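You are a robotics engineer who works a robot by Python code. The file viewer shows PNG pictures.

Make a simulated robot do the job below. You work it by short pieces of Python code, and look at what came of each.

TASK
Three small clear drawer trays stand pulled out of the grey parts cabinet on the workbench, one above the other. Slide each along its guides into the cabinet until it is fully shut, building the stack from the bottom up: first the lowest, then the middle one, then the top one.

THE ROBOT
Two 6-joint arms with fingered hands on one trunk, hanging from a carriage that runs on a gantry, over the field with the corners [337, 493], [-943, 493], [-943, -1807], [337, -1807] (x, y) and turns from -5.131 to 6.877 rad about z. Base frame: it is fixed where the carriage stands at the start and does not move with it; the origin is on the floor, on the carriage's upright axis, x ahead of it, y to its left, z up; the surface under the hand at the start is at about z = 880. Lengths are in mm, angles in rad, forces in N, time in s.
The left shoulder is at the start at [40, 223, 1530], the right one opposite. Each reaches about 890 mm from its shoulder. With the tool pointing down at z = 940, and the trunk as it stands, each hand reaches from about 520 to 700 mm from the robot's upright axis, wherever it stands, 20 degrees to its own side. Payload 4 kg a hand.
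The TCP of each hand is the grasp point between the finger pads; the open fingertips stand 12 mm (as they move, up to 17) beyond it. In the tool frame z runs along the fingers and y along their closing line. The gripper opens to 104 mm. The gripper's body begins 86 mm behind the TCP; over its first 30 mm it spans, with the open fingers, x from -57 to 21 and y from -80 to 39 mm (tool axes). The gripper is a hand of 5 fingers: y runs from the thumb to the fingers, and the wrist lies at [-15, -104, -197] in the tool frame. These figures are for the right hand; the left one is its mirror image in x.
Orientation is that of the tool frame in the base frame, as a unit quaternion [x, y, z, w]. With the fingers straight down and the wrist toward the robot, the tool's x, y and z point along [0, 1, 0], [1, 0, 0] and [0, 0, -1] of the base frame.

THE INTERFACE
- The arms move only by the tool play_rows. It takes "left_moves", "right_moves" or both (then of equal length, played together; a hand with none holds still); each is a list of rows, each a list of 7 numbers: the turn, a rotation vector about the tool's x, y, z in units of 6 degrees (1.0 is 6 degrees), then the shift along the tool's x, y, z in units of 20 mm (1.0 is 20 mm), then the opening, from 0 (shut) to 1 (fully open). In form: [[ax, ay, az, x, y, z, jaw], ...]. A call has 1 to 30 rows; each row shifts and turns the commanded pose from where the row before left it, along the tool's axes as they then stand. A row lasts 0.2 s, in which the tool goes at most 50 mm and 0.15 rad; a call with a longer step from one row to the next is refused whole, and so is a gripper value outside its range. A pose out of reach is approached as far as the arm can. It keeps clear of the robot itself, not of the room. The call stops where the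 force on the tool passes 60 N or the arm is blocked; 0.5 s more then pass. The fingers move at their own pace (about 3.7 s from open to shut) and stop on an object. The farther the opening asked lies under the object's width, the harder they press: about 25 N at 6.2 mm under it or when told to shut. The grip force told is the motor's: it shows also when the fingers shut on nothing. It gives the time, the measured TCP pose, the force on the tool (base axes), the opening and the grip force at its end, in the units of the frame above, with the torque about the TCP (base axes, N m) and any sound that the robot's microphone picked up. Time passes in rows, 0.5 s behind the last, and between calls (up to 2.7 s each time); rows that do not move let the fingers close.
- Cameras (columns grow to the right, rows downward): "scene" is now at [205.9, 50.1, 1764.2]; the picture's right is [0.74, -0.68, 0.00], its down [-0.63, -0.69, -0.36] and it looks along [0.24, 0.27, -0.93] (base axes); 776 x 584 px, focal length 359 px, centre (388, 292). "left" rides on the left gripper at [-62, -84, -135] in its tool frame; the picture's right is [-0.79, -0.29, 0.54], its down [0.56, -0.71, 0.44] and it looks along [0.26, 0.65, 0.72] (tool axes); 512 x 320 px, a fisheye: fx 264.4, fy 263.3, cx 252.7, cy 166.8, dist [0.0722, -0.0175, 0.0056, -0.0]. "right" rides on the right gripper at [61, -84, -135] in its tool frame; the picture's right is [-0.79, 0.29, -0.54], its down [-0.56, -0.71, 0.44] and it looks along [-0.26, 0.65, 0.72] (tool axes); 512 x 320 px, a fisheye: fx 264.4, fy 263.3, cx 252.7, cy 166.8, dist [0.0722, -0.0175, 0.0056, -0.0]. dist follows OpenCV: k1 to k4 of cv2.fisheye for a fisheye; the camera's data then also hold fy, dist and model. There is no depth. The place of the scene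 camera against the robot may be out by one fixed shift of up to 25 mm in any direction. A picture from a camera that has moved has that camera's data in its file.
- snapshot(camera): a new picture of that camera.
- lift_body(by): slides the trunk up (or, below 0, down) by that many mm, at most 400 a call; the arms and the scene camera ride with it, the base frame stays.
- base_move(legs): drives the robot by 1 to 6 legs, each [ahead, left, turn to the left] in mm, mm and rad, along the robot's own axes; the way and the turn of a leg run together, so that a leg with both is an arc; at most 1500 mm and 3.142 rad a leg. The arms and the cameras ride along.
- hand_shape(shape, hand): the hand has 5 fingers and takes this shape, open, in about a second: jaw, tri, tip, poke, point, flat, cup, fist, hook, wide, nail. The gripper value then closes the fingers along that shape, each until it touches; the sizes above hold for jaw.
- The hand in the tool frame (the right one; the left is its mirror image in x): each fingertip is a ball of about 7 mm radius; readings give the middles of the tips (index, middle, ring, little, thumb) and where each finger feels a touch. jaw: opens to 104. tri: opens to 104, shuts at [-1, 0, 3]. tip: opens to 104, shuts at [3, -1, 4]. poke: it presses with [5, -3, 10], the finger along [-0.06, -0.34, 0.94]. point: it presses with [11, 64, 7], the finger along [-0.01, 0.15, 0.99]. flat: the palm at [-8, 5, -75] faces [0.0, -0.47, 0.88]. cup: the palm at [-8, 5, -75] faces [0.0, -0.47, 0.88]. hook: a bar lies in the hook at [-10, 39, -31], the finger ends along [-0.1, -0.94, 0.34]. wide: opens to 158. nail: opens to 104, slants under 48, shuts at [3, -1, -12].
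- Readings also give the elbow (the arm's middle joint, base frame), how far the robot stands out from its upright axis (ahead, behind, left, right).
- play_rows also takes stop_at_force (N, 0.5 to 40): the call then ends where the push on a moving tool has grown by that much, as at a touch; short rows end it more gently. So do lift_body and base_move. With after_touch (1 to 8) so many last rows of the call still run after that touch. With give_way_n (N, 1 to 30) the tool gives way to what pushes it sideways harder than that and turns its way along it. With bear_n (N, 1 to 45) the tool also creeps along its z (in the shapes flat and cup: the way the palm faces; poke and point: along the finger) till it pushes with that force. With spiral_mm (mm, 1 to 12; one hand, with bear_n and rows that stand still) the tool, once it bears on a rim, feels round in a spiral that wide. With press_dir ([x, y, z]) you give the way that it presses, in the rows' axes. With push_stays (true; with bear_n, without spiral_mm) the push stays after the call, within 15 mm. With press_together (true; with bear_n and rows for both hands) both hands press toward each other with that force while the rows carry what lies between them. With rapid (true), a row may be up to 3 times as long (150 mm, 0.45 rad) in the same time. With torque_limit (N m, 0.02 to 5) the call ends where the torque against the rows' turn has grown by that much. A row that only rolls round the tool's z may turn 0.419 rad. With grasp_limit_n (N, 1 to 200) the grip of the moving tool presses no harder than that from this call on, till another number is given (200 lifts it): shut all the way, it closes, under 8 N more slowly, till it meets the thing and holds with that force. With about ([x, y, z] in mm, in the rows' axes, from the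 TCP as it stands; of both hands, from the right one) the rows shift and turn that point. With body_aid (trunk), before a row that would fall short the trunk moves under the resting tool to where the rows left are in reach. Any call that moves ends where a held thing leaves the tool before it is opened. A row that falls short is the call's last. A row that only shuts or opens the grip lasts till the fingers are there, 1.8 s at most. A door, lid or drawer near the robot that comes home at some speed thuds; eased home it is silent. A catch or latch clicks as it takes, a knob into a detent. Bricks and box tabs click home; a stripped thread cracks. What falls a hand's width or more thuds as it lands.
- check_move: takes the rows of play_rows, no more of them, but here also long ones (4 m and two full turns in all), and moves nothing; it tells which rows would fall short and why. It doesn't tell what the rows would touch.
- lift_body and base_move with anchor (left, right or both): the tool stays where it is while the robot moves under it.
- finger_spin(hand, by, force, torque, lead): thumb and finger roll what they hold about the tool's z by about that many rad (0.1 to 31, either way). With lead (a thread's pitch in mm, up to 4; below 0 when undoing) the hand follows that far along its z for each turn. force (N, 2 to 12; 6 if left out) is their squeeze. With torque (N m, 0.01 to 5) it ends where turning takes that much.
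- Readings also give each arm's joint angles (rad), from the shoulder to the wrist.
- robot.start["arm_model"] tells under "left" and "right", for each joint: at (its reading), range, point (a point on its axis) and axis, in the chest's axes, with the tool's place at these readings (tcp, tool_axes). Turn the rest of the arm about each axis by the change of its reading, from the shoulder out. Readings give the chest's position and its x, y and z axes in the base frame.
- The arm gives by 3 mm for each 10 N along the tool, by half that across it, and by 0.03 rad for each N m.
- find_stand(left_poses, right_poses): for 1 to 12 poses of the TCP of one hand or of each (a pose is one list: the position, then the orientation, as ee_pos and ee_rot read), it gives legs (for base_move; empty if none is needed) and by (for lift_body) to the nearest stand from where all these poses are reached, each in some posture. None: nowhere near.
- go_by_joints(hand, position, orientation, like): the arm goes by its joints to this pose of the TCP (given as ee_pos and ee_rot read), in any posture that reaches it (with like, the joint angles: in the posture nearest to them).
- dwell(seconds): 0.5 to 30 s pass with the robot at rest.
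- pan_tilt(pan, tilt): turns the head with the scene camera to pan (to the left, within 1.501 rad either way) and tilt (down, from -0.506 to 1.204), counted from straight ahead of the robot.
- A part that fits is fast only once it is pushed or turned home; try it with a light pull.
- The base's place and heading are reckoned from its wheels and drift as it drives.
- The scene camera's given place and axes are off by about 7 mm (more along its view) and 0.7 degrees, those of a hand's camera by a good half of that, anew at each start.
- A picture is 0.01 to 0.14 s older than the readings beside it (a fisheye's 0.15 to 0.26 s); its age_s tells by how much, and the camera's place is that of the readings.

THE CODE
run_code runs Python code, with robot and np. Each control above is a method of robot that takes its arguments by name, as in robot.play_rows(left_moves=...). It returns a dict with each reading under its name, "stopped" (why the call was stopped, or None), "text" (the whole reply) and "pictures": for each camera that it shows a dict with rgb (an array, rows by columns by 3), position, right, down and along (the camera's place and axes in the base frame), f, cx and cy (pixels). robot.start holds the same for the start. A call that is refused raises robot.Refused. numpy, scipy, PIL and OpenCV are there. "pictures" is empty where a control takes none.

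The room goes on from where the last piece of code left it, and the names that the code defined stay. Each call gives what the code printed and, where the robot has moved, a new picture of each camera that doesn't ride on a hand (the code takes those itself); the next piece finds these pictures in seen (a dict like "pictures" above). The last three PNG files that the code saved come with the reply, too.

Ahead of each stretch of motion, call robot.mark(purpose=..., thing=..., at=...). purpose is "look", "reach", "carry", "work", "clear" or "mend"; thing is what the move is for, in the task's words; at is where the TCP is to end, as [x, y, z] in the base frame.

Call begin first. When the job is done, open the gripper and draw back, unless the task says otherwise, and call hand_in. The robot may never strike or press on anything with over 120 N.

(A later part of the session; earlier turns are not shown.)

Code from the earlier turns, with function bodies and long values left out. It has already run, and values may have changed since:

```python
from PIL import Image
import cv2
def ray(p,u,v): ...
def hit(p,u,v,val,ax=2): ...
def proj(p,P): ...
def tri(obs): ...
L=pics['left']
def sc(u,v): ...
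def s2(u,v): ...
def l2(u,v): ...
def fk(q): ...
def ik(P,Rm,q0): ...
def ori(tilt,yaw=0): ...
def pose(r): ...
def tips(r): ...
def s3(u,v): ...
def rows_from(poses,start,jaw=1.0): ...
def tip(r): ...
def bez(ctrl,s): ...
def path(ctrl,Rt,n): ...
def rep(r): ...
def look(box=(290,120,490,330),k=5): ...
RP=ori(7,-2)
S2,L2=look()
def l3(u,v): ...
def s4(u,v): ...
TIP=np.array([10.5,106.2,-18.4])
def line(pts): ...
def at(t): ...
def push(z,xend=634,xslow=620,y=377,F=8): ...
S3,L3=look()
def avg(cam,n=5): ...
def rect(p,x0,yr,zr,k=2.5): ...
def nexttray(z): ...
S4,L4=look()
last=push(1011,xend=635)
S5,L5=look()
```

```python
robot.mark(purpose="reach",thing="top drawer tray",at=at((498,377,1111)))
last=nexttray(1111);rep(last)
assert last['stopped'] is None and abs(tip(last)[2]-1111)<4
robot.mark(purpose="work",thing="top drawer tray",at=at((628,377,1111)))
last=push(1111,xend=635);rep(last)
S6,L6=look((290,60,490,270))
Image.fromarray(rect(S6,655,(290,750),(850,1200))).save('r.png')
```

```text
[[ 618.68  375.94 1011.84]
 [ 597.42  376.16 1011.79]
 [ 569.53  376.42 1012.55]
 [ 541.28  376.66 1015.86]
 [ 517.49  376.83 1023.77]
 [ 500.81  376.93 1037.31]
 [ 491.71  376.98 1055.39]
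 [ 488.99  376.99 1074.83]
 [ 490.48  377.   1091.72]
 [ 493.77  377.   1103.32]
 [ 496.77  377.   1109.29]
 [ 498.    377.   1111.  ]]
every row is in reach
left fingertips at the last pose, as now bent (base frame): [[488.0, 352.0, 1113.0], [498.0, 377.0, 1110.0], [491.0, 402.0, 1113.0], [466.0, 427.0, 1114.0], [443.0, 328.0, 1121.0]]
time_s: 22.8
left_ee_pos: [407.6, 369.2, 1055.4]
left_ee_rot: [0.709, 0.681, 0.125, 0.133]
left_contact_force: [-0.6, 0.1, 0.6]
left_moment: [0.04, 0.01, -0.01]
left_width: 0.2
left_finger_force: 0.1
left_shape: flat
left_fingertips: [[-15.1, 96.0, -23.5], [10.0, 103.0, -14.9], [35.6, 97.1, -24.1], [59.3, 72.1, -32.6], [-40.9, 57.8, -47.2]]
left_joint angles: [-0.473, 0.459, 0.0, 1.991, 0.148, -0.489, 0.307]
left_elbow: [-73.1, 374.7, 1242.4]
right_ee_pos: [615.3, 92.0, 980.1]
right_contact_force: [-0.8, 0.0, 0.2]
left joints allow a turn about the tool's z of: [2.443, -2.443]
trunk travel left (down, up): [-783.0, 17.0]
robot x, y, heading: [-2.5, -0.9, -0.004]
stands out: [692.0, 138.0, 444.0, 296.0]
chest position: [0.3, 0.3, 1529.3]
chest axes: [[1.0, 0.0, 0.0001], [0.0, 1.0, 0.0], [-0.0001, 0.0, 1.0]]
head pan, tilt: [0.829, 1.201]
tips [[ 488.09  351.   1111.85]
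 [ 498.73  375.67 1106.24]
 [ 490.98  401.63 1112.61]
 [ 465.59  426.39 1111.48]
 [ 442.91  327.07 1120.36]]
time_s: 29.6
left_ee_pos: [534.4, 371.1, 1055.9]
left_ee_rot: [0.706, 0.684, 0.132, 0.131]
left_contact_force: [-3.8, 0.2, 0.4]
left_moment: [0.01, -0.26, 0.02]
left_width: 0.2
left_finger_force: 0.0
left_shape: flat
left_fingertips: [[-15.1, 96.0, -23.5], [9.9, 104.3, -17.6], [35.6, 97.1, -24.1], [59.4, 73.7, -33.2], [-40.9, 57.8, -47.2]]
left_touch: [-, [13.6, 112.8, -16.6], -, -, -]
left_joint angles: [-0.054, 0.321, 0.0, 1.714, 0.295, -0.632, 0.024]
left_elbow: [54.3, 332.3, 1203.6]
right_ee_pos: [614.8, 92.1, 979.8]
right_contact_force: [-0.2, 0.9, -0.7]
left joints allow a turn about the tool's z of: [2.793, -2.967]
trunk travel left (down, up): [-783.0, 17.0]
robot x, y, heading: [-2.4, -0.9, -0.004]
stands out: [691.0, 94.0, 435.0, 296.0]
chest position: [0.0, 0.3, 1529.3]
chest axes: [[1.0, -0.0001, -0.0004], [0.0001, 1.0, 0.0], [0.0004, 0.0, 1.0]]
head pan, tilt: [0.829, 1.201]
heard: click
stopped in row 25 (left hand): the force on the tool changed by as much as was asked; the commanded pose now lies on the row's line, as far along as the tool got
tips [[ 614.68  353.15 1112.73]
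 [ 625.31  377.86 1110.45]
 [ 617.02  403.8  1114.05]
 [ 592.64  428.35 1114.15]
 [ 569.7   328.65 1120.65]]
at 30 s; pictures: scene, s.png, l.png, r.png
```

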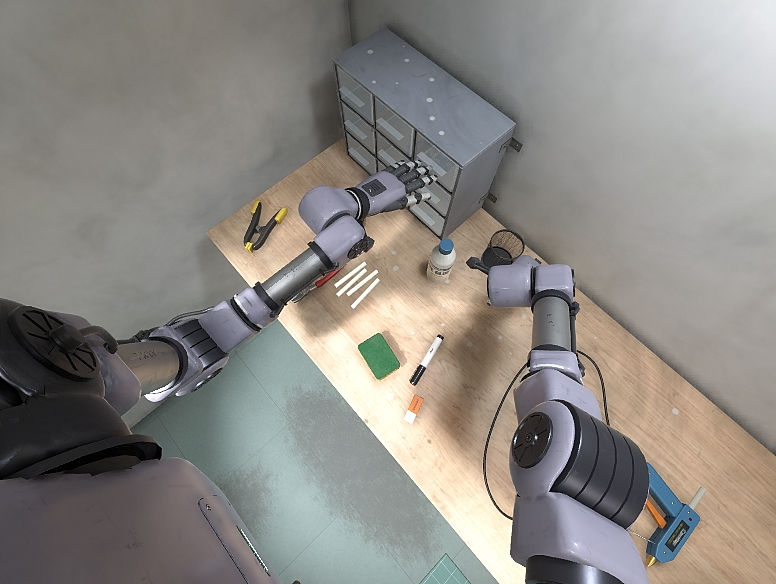

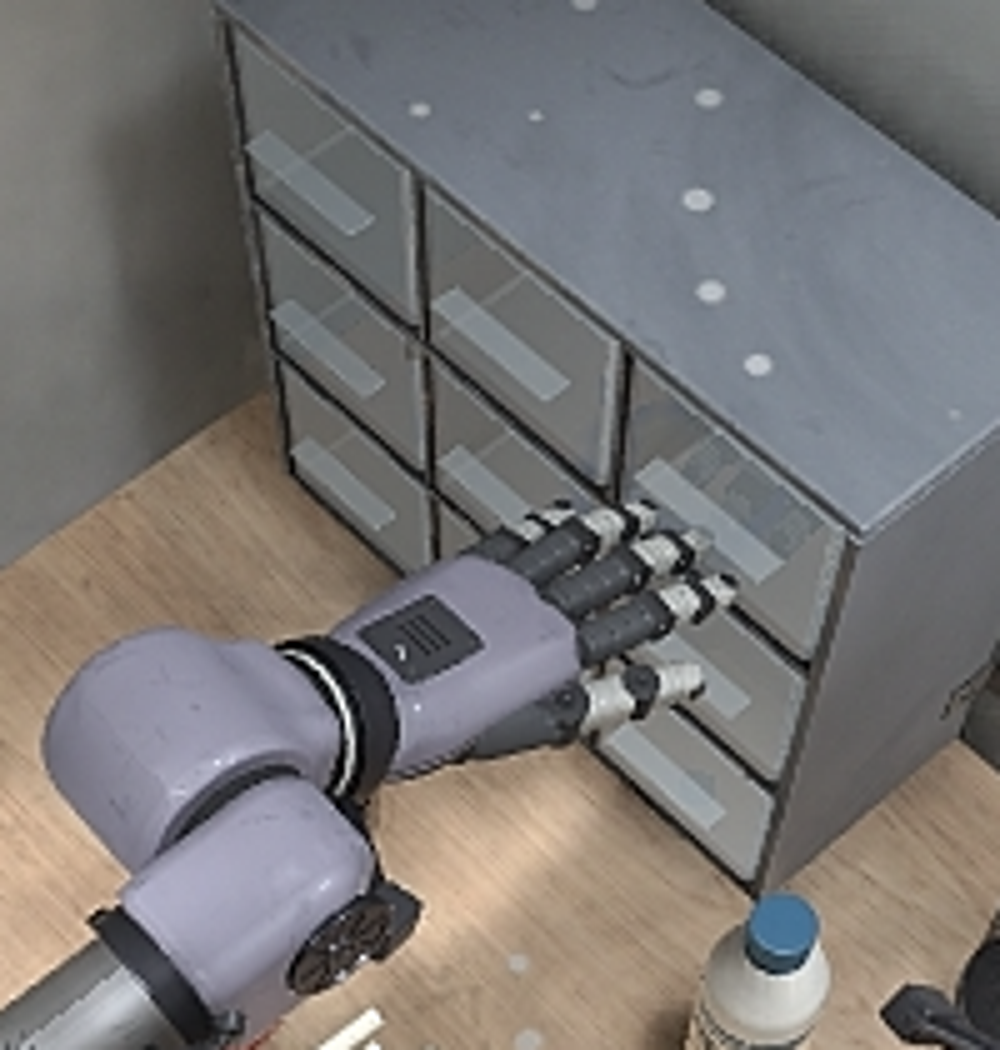

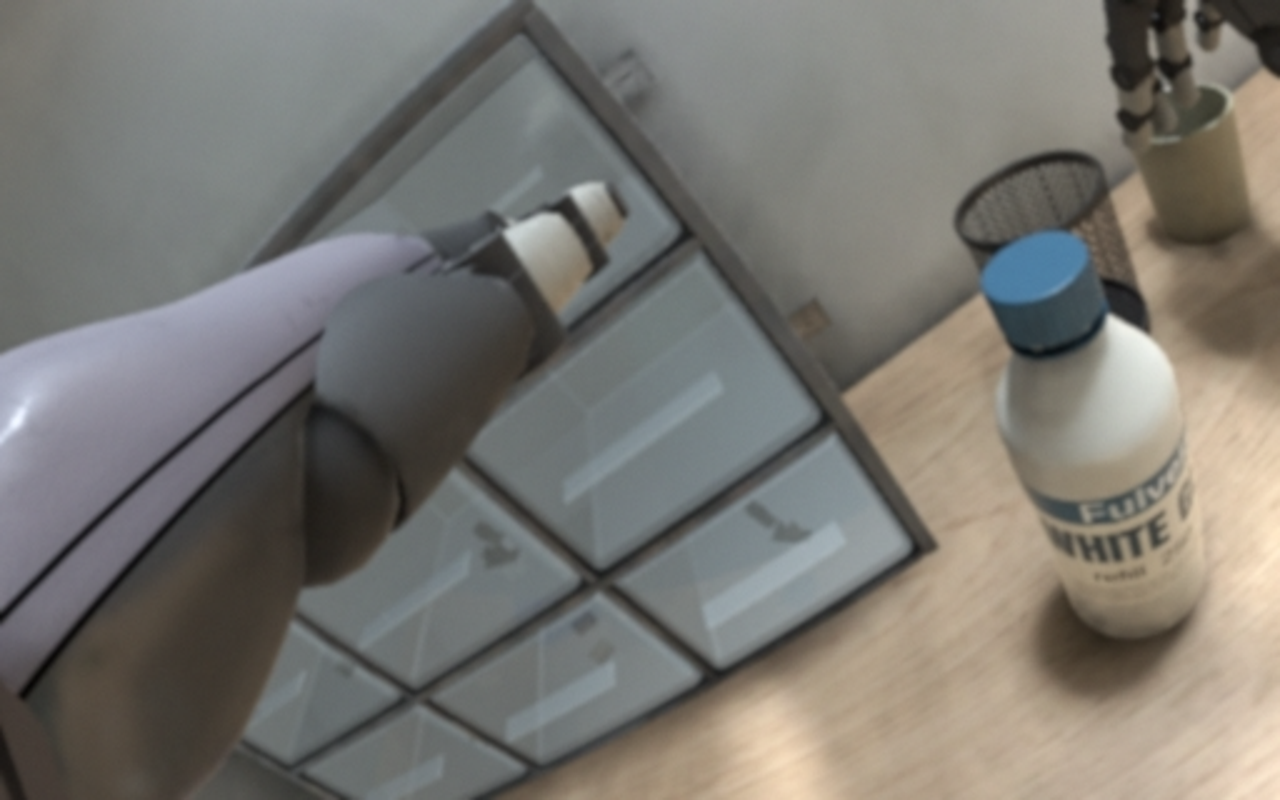

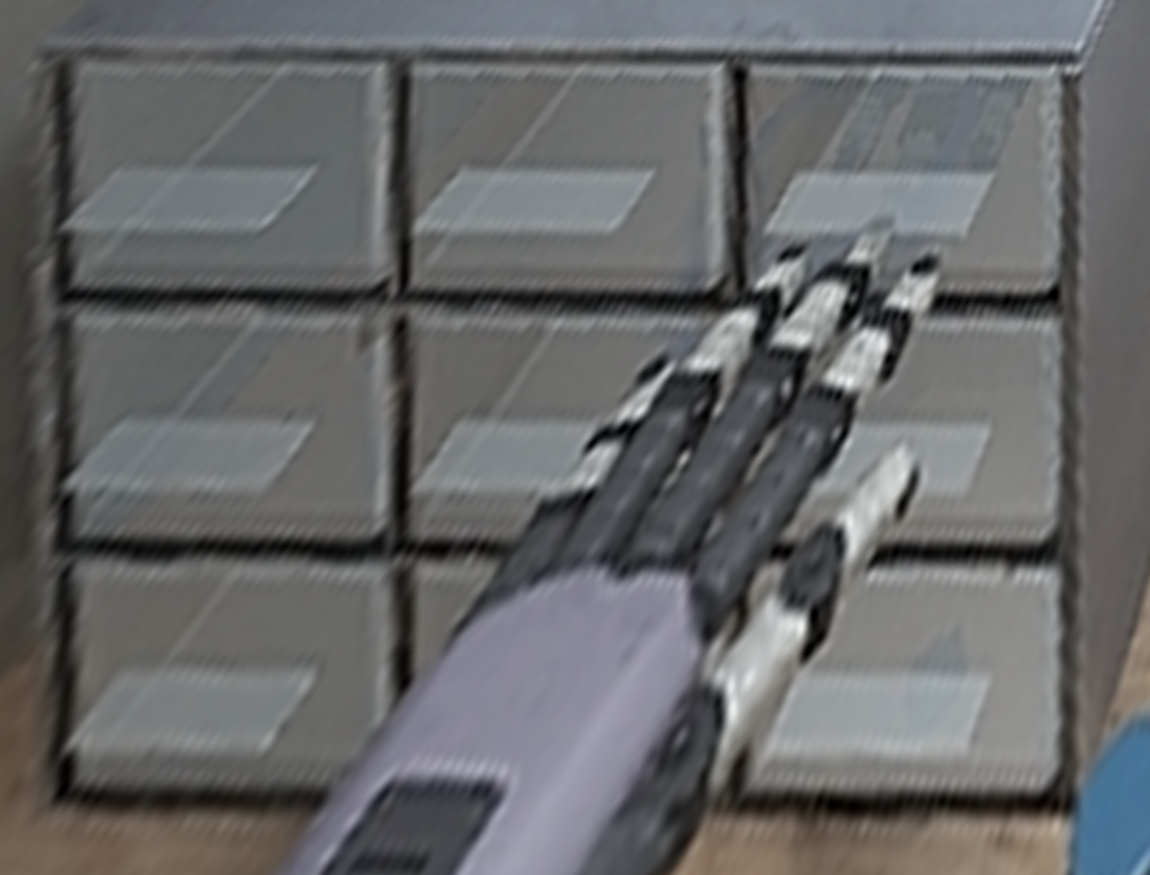

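```python
robot.mark(purpose="clear",thing="top drawer tray",at=at((470,377,1111)))
rows=rows_from(path([(470,377,1111)],RP,8),pose(last))
c=robot.check_move(left_moves=rows);assert 'every row is in reach' in c['text']
last=robot.play_rows(left_moves=rows)
last=robot.hand_shape(shape="jaw",hand="left");rep(last)
S7,L7=look((290,60,490,270))
Image.fromarray(rect(S7,655,(290,750),(850,1200))).save('r.png')
```

```text
time_s: 32.6
left_ee_pos: [378.6, 369.9, 1057.9]
left_ee_rot: [0.708, 0.684, 0.121, 0.127]
left_contact_force: [-0.9, 0.1, -0.1]
left_moment: [0.01, 0.02, -0.03]
left_width: 100.1
left_finger_force: 0.0
left_shape: jaw
left_fingertips: [[-11.2, 58.4, 3.0], [10.0, 64.3, 3.9], [30.6, 66.2, -1.9], [54.9, 56.7, -19.4], [-11.7, -52.3, 4.5]]
left_joint angles: [-0.576, 0.501, 0.0, 2.035, 0.066, -0.447, 0.426]
left_elbow: [-98.0, 390.1, 1262.1]
right_ee_pos: [615.1, 92.2, 980.1]
right_contact_force: [0.0, 0.1, 0.9]
trunk travel left (down, up): [-783.0, 17.0]
robot x, y, heading: [-2.5, -0.9, -0.004]
stands out: [692.0, 168.0, 459.0, 296.0]
chest position: [0.2, 0.3, 1529.3]
chest axes: [[1.0, 0.0, 0.0], [0.0, 1.0, 0.0], [0.0, 0.0, 1.0]]
head pan, tilt: [0.829, 1.201]
tips [[ 434.02  356.8  1075.28]
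 [ 440.6   377.79 1076.43]
 [ 441.1   398.4  1082.47]
 [ 427.    423.23 1095.56]
 [ 330.69  359.81 1035.64]]
at 33 s; pictures: scene, s.png, l.png, r.png
```

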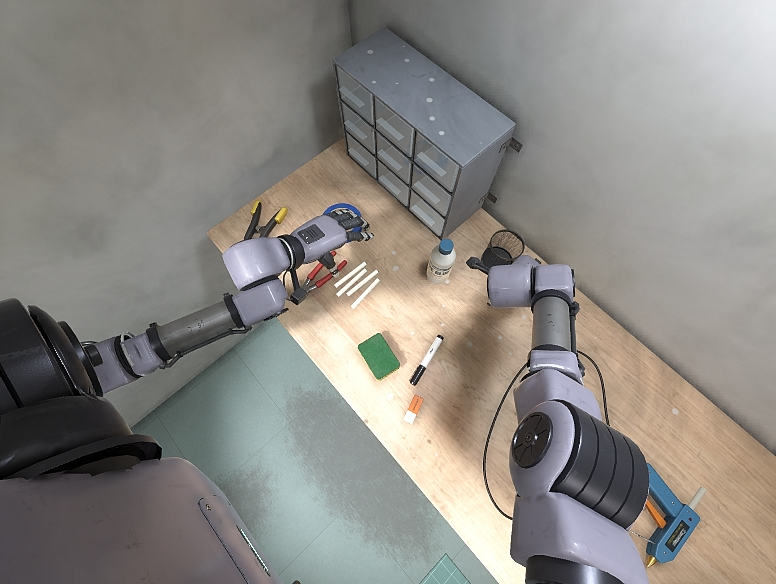

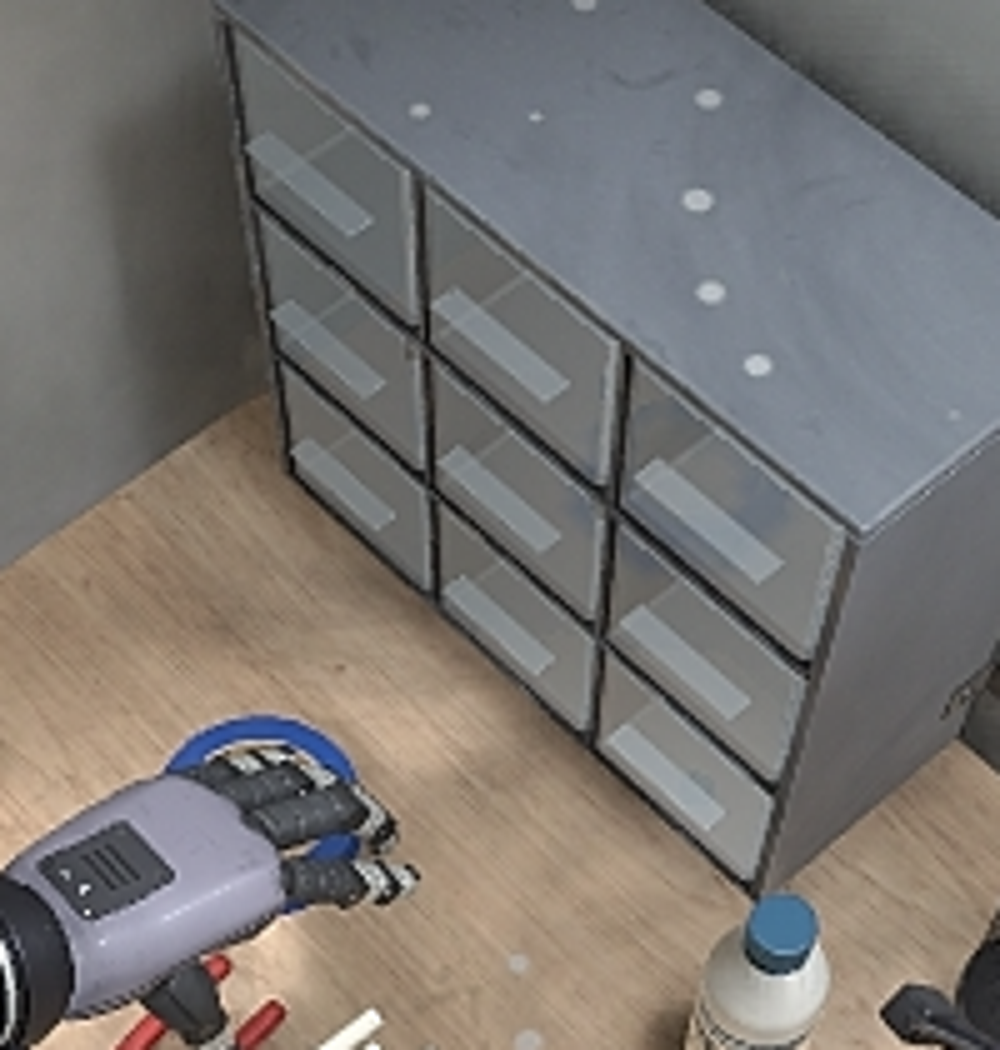

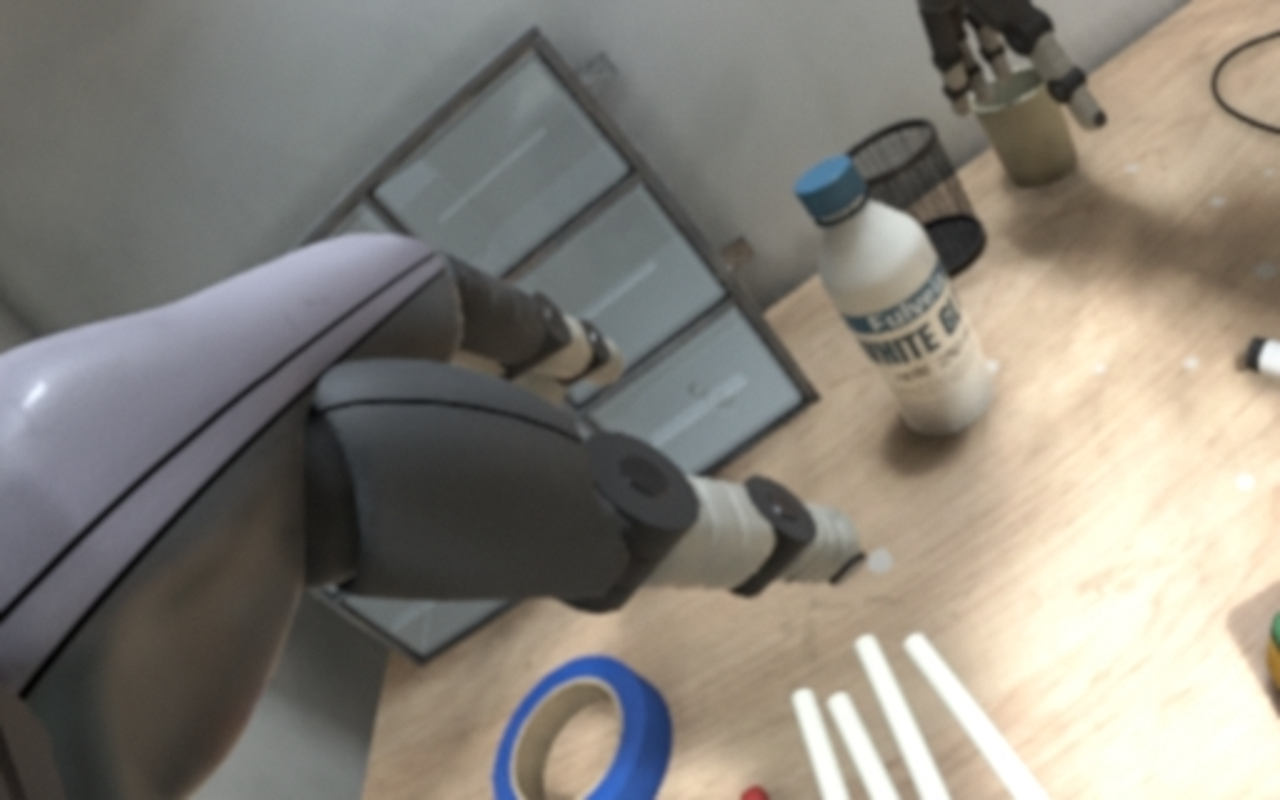

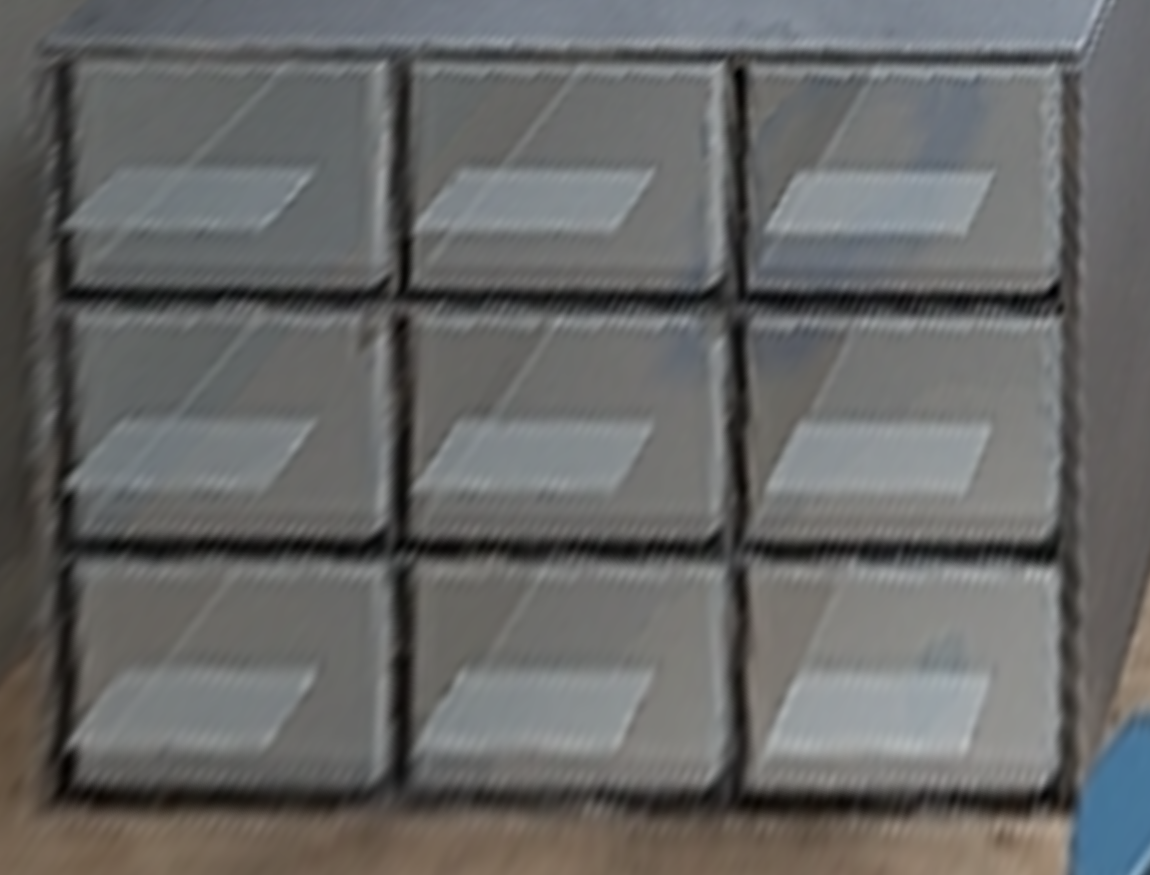

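Request:
hand_in()

```text
Handed in.
```

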